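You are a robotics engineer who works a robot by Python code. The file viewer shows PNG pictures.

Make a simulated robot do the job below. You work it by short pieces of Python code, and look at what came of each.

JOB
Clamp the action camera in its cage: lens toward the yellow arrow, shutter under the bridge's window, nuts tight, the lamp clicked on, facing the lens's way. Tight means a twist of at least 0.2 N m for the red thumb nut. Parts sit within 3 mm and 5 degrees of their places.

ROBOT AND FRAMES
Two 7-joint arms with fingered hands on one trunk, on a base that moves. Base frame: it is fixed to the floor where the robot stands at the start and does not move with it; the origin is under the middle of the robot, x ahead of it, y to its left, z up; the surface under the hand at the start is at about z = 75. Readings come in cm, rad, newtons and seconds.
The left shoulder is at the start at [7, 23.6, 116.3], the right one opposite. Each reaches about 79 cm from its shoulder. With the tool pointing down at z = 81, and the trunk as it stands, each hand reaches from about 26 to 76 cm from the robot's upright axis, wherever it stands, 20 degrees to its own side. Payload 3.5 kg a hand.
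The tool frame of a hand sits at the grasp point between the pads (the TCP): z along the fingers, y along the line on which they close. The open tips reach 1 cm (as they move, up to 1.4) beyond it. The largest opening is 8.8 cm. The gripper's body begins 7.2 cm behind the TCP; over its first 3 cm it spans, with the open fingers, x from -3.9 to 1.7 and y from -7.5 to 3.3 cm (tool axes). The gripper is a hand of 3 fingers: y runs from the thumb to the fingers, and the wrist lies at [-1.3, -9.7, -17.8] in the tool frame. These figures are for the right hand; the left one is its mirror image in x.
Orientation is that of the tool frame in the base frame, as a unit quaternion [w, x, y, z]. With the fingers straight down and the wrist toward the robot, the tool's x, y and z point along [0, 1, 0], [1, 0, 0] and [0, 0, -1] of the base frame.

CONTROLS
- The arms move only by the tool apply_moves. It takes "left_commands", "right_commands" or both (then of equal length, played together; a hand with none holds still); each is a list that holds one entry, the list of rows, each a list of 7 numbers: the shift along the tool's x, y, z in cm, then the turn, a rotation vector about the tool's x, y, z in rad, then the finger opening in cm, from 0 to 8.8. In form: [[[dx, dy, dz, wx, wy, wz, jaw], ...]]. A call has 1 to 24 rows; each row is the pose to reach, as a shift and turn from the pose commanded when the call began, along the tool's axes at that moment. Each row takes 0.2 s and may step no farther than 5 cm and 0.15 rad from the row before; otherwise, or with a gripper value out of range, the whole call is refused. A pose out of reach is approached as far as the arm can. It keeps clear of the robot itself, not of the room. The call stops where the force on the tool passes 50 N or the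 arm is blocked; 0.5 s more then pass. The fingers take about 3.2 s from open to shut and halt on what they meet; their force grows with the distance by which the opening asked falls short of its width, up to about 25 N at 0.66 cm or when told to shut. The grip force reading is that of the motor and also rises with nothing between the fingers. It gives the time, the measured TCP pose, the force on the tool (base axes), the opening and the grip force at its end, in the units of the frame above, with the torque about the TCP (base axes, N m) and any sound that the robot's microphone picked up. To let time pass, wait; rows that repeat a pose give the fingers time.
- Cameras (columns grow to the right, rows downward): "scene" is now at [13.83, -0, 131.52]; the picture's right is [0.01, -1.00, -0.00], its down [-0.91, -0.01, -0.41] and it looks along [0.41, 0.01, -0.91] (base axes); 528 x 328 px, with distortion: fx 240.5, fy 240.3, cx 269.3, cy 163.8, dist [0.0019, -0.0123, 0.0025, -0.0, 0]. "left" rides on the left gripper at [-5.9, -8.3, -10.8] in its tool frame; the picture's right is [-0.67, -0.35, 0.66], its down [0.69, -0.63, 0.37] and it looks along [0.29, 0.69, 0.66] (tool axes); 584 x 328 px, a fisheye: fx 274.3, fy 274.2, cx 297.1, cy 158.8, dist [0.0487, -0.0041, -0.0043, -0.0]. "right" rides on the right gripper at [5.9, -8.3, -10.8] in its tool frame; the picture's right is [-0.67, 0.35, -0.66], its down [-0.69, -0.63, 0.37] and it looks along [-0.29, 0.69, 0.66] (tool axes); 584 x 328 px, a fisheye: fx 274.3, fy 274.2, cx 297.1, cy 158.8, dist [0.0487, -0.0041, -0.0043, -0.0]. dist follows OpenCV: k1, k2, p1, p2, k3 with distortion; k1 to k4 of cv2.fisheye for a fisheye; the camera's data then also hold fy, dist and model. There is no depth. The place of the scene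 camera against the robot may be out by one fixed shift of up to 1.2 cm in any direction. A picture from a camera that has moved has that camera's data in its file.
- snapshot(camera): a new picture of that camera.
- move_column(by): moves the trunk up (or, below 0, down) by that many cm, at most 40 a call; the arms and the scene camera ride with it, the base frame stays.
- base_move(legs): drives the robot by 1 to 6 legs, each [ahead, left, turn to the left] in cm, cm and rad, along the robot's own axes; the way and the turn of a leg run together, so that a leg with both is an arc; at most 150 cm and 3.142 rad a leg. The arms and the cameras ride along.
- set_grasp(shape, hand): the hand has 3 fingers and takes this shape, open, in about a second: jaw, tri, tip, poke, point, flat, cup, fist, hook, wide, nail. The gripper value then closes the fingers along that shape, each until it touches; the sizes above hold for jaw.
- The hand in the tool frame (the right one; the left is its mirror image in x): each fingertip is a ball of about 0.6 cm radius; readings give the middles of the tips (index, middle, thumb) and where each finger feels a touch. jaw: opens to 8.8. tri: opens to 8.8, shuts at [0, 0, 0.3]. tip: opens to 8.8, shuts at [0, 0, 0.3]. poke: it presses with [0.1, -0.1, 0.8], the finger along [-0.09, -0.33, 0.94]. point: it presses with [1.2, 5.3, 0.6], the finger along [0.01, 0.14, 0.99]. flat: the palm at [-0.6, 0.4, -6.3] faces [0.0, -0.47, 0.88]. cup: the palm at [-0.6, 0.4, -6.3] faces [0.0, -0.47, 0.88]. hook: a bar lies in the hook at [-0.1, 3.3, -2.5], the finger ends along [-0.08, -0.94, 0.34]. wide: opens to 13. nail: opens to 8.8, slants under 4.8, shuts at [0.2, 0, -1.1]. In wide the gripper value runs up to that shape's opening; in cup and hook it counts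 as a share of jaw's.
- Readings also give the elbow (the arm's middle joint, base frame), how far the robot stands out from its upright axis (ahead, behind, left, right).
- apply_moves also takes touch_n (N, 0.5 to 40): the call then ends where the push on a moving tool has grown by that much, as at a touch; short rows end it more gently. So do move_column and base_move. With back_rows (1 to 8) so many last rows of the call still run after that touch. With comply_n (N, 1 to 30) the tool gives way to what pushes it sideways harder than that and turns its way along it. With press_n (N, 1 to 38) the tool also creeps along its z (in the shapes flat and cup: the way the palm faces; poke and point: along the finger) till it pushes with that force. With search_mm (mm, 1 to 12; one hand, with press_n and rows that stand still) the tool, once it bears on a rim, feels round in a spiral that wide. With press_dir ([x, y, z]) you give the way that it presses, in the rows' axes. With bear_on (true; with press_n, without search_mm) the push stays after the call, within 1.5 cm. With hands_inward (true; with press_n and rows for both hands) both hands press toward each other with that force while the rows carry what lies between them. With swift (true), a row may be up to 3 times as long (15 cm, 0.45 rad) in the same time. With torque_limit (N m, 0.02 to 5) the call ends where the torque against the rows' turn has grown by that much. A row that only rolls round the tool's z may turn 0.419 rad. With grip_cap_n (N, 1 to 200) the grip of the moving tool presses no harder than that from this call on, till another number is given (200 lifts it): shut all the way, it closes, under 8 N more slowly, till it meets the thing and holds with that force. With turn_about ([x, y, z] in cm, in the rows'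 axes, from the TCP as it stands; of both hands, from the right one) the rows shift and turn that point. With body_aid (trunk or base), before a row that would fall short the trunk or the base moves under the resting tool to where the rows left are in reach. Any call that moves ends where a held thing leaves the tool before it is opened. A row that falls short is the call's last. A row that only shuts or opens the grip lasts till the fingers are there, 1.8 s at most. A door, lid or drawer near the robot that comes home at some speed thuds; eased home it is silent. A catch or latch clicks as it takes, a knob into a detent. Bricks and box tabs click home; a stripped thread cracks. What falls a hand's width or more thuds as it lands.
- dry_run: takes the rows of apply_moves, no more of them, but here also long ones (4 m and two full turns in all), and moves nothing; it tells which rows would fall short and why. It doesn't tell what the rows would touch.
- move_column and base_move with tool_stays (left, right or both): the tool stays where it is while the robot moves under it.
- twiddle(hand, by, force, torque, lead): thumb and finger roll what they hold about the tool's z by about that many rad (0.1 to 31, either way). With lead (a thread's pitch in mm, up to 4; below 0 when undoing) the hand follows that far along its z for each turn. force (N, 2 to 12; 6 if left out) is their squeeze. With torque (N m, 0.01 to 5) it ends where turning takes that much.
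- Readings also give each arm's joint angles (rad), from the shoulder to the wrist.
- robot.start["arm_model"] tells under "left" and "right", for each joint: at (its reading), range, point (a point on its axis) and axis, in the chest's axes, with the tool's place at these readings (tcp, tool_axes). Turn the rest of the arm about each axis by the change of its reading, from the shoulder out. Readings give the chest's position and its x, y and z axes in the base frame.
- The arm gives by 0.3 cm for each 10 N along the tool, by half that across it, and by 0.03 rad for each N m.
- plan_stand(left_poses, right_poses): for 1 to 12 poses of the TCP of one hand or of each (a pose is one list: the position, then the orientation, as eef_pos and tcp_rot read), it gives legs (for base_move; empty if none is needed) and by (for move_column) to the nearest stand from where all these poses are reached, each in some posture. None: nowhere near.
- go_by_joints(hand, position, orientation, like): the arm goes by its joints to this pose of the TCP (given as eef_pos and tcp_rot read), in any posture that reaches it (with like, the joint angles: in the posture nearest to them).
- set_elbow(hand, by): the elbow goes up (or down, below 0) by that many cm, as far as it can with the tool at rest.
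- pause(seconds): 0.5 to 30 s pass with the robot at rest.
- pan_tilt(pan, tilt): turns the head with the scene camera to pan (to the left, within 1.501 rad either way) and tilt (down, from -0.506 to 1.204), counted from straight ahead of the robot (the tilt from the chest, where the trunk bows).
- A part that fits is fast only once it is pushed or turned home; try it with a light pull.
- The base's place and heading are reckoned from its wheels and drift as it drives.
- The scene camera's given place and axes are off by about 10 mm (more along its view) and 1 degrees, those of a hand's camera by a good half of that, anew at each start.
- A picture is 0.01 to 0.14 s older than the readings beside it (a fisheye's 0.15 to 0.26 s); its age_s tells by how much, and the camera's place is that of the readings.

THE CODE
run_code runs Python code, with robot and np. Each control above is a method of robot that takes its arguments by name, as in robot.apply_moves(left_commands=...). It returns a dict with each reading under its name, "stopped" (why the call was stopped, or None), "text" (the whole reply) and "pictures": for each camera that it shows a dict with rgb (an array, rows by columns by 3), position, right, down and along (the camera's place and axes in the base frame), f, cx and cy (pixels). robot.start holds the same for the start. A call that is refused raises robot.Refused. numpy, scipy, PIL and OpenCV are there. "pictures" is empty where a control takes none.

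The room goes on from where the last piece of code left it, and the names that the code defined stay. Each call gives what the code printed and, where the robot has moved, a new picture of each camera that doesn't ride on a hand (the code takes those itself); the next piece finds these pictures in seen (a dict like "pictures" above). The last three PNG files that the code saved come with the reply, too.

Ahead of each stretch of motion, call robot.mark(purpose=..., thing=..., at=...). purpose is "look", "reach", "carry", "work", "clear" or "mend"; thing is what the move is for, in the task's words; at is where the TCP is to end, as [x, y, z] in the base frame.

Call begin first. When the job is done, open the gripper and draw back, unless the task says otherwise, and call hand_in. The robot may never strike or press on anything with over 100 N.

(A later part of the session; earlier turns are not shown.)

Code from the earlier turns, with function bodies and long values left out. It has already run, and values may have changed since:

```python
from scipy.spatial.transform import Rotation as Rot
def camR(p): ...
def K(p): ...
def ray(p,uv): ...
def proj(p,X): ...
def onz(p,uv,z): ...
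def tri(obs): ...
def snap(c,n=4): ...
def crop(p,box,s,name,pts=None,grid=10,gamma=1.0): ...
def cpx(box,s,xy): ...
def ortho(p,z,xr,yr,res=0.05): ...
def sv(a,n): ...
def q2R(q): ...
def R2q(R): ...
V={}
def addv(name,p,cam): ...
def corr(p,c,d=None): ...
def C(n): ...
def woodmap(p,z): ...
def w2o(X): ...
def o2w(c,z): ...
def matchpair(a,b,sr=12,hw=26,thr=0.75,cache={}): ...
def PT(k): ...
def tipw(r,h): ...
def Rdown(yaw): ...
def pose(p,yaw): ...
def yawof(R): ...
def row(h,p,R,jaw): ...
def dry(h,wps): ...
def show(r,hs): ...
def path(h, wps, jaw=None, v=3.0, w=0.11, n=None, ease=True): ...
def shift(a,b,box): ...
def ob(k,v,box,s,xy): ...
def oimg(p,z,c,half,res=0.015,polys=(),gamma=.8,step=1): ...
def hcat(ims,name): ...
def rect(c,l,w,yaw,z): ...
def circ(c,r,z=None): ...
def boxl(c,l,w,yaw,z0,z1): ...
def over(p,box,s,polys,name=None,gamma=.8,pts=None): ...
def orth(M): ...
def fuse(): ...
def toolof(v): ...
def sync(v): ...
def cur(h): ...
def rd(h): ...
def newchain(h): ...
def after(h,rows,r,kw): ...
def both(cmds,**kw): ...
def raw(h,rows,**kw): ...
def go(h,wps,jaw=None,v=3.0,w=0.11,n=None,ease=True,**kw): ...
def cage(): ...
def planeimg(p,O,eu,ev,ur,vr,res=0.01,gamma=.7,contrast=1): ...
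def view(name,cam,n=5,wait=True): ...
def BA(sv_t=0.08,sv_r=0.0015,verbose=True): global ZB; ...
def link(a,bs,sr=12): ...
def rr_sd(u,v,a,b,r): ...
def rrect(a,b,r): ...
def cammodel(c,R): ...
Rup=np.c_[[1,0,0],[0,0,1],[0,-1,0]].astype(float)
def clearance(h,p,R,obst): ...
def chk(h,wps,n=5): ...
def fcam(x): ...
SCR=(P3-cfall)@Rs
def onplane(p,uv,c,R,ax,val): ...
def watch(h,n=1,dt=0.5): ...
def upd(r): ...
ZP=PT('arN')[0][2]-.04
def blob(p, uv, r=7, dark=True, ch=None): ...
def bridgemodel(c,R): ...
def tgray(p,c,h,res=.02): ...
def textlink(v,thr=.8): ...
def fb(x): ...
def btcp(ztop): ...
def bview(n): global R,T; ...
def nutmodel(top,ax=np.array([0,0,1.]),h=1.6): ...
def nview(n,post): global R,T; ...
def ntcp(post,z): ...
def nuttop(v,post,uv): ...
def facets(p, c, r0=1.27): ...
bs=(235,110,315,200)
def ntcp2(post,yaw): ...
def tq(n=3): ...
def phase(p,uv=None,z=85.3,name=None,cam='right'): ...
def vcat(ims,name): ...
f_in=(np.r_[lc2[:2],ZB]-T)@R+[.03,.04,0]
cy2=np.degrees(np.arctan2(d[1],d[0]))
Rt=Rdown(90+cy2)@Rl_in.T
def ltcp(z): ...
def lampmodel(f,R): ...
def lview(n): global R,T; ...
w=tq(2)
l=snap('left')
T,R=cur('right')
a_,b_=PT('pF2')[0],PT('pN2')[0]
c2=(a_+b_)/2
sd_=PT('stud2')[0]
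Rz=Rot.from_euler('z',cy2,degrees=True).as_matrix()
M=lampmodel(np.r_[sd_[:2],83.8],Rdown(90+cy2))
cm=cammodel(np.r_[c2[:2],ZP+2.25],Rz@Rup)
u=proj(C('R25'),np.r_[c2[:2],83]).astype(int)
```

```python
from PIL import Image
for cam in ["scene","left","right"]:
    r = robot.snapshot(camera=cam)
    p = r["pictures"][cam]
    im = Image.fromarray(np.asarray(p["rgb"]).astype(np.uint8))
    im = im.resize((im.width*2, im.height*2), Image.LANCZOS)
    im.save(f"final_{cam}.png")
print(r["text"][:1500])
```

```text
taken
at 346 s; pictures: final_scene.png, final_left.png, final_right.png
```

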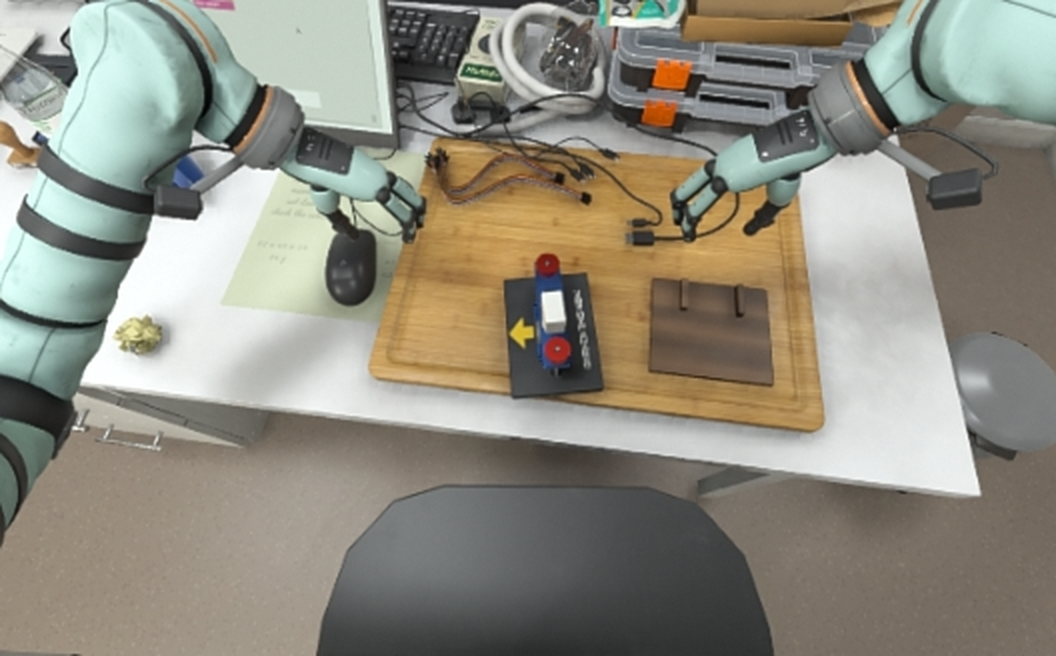

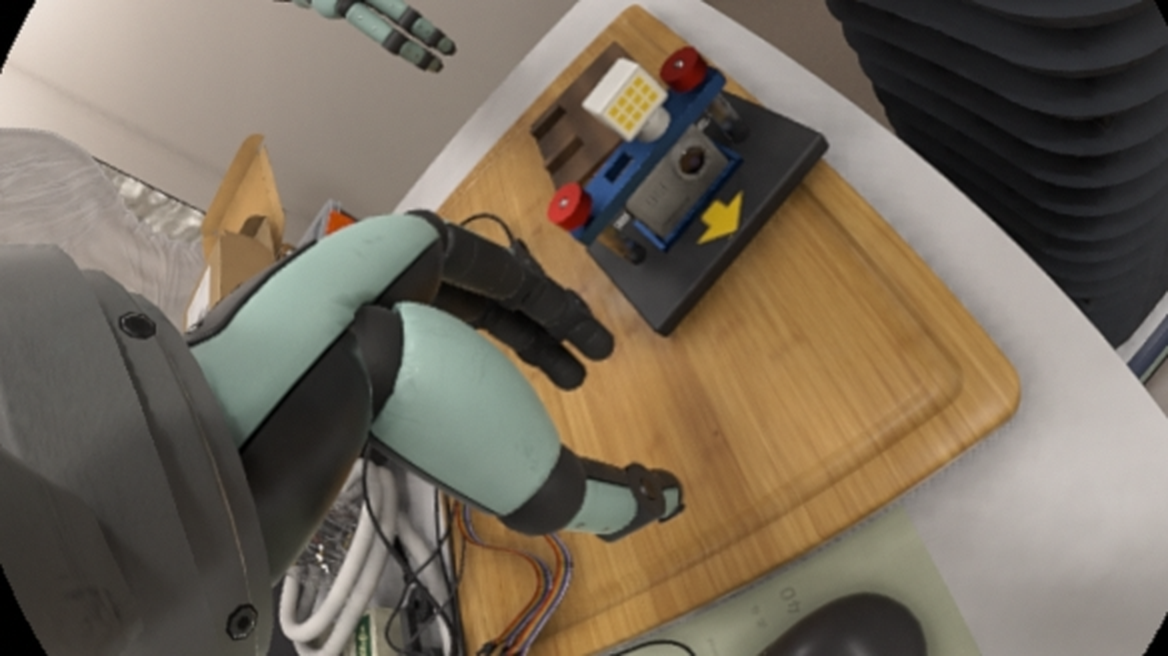

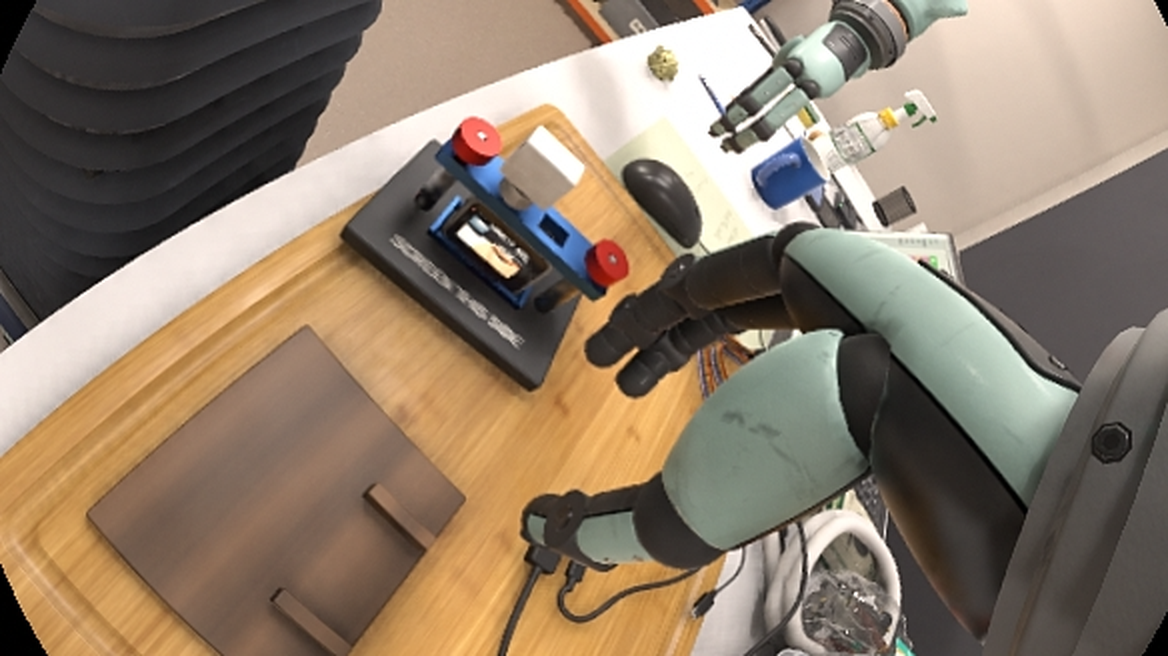

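Request:
hand_in()

```text
Handed in.
```

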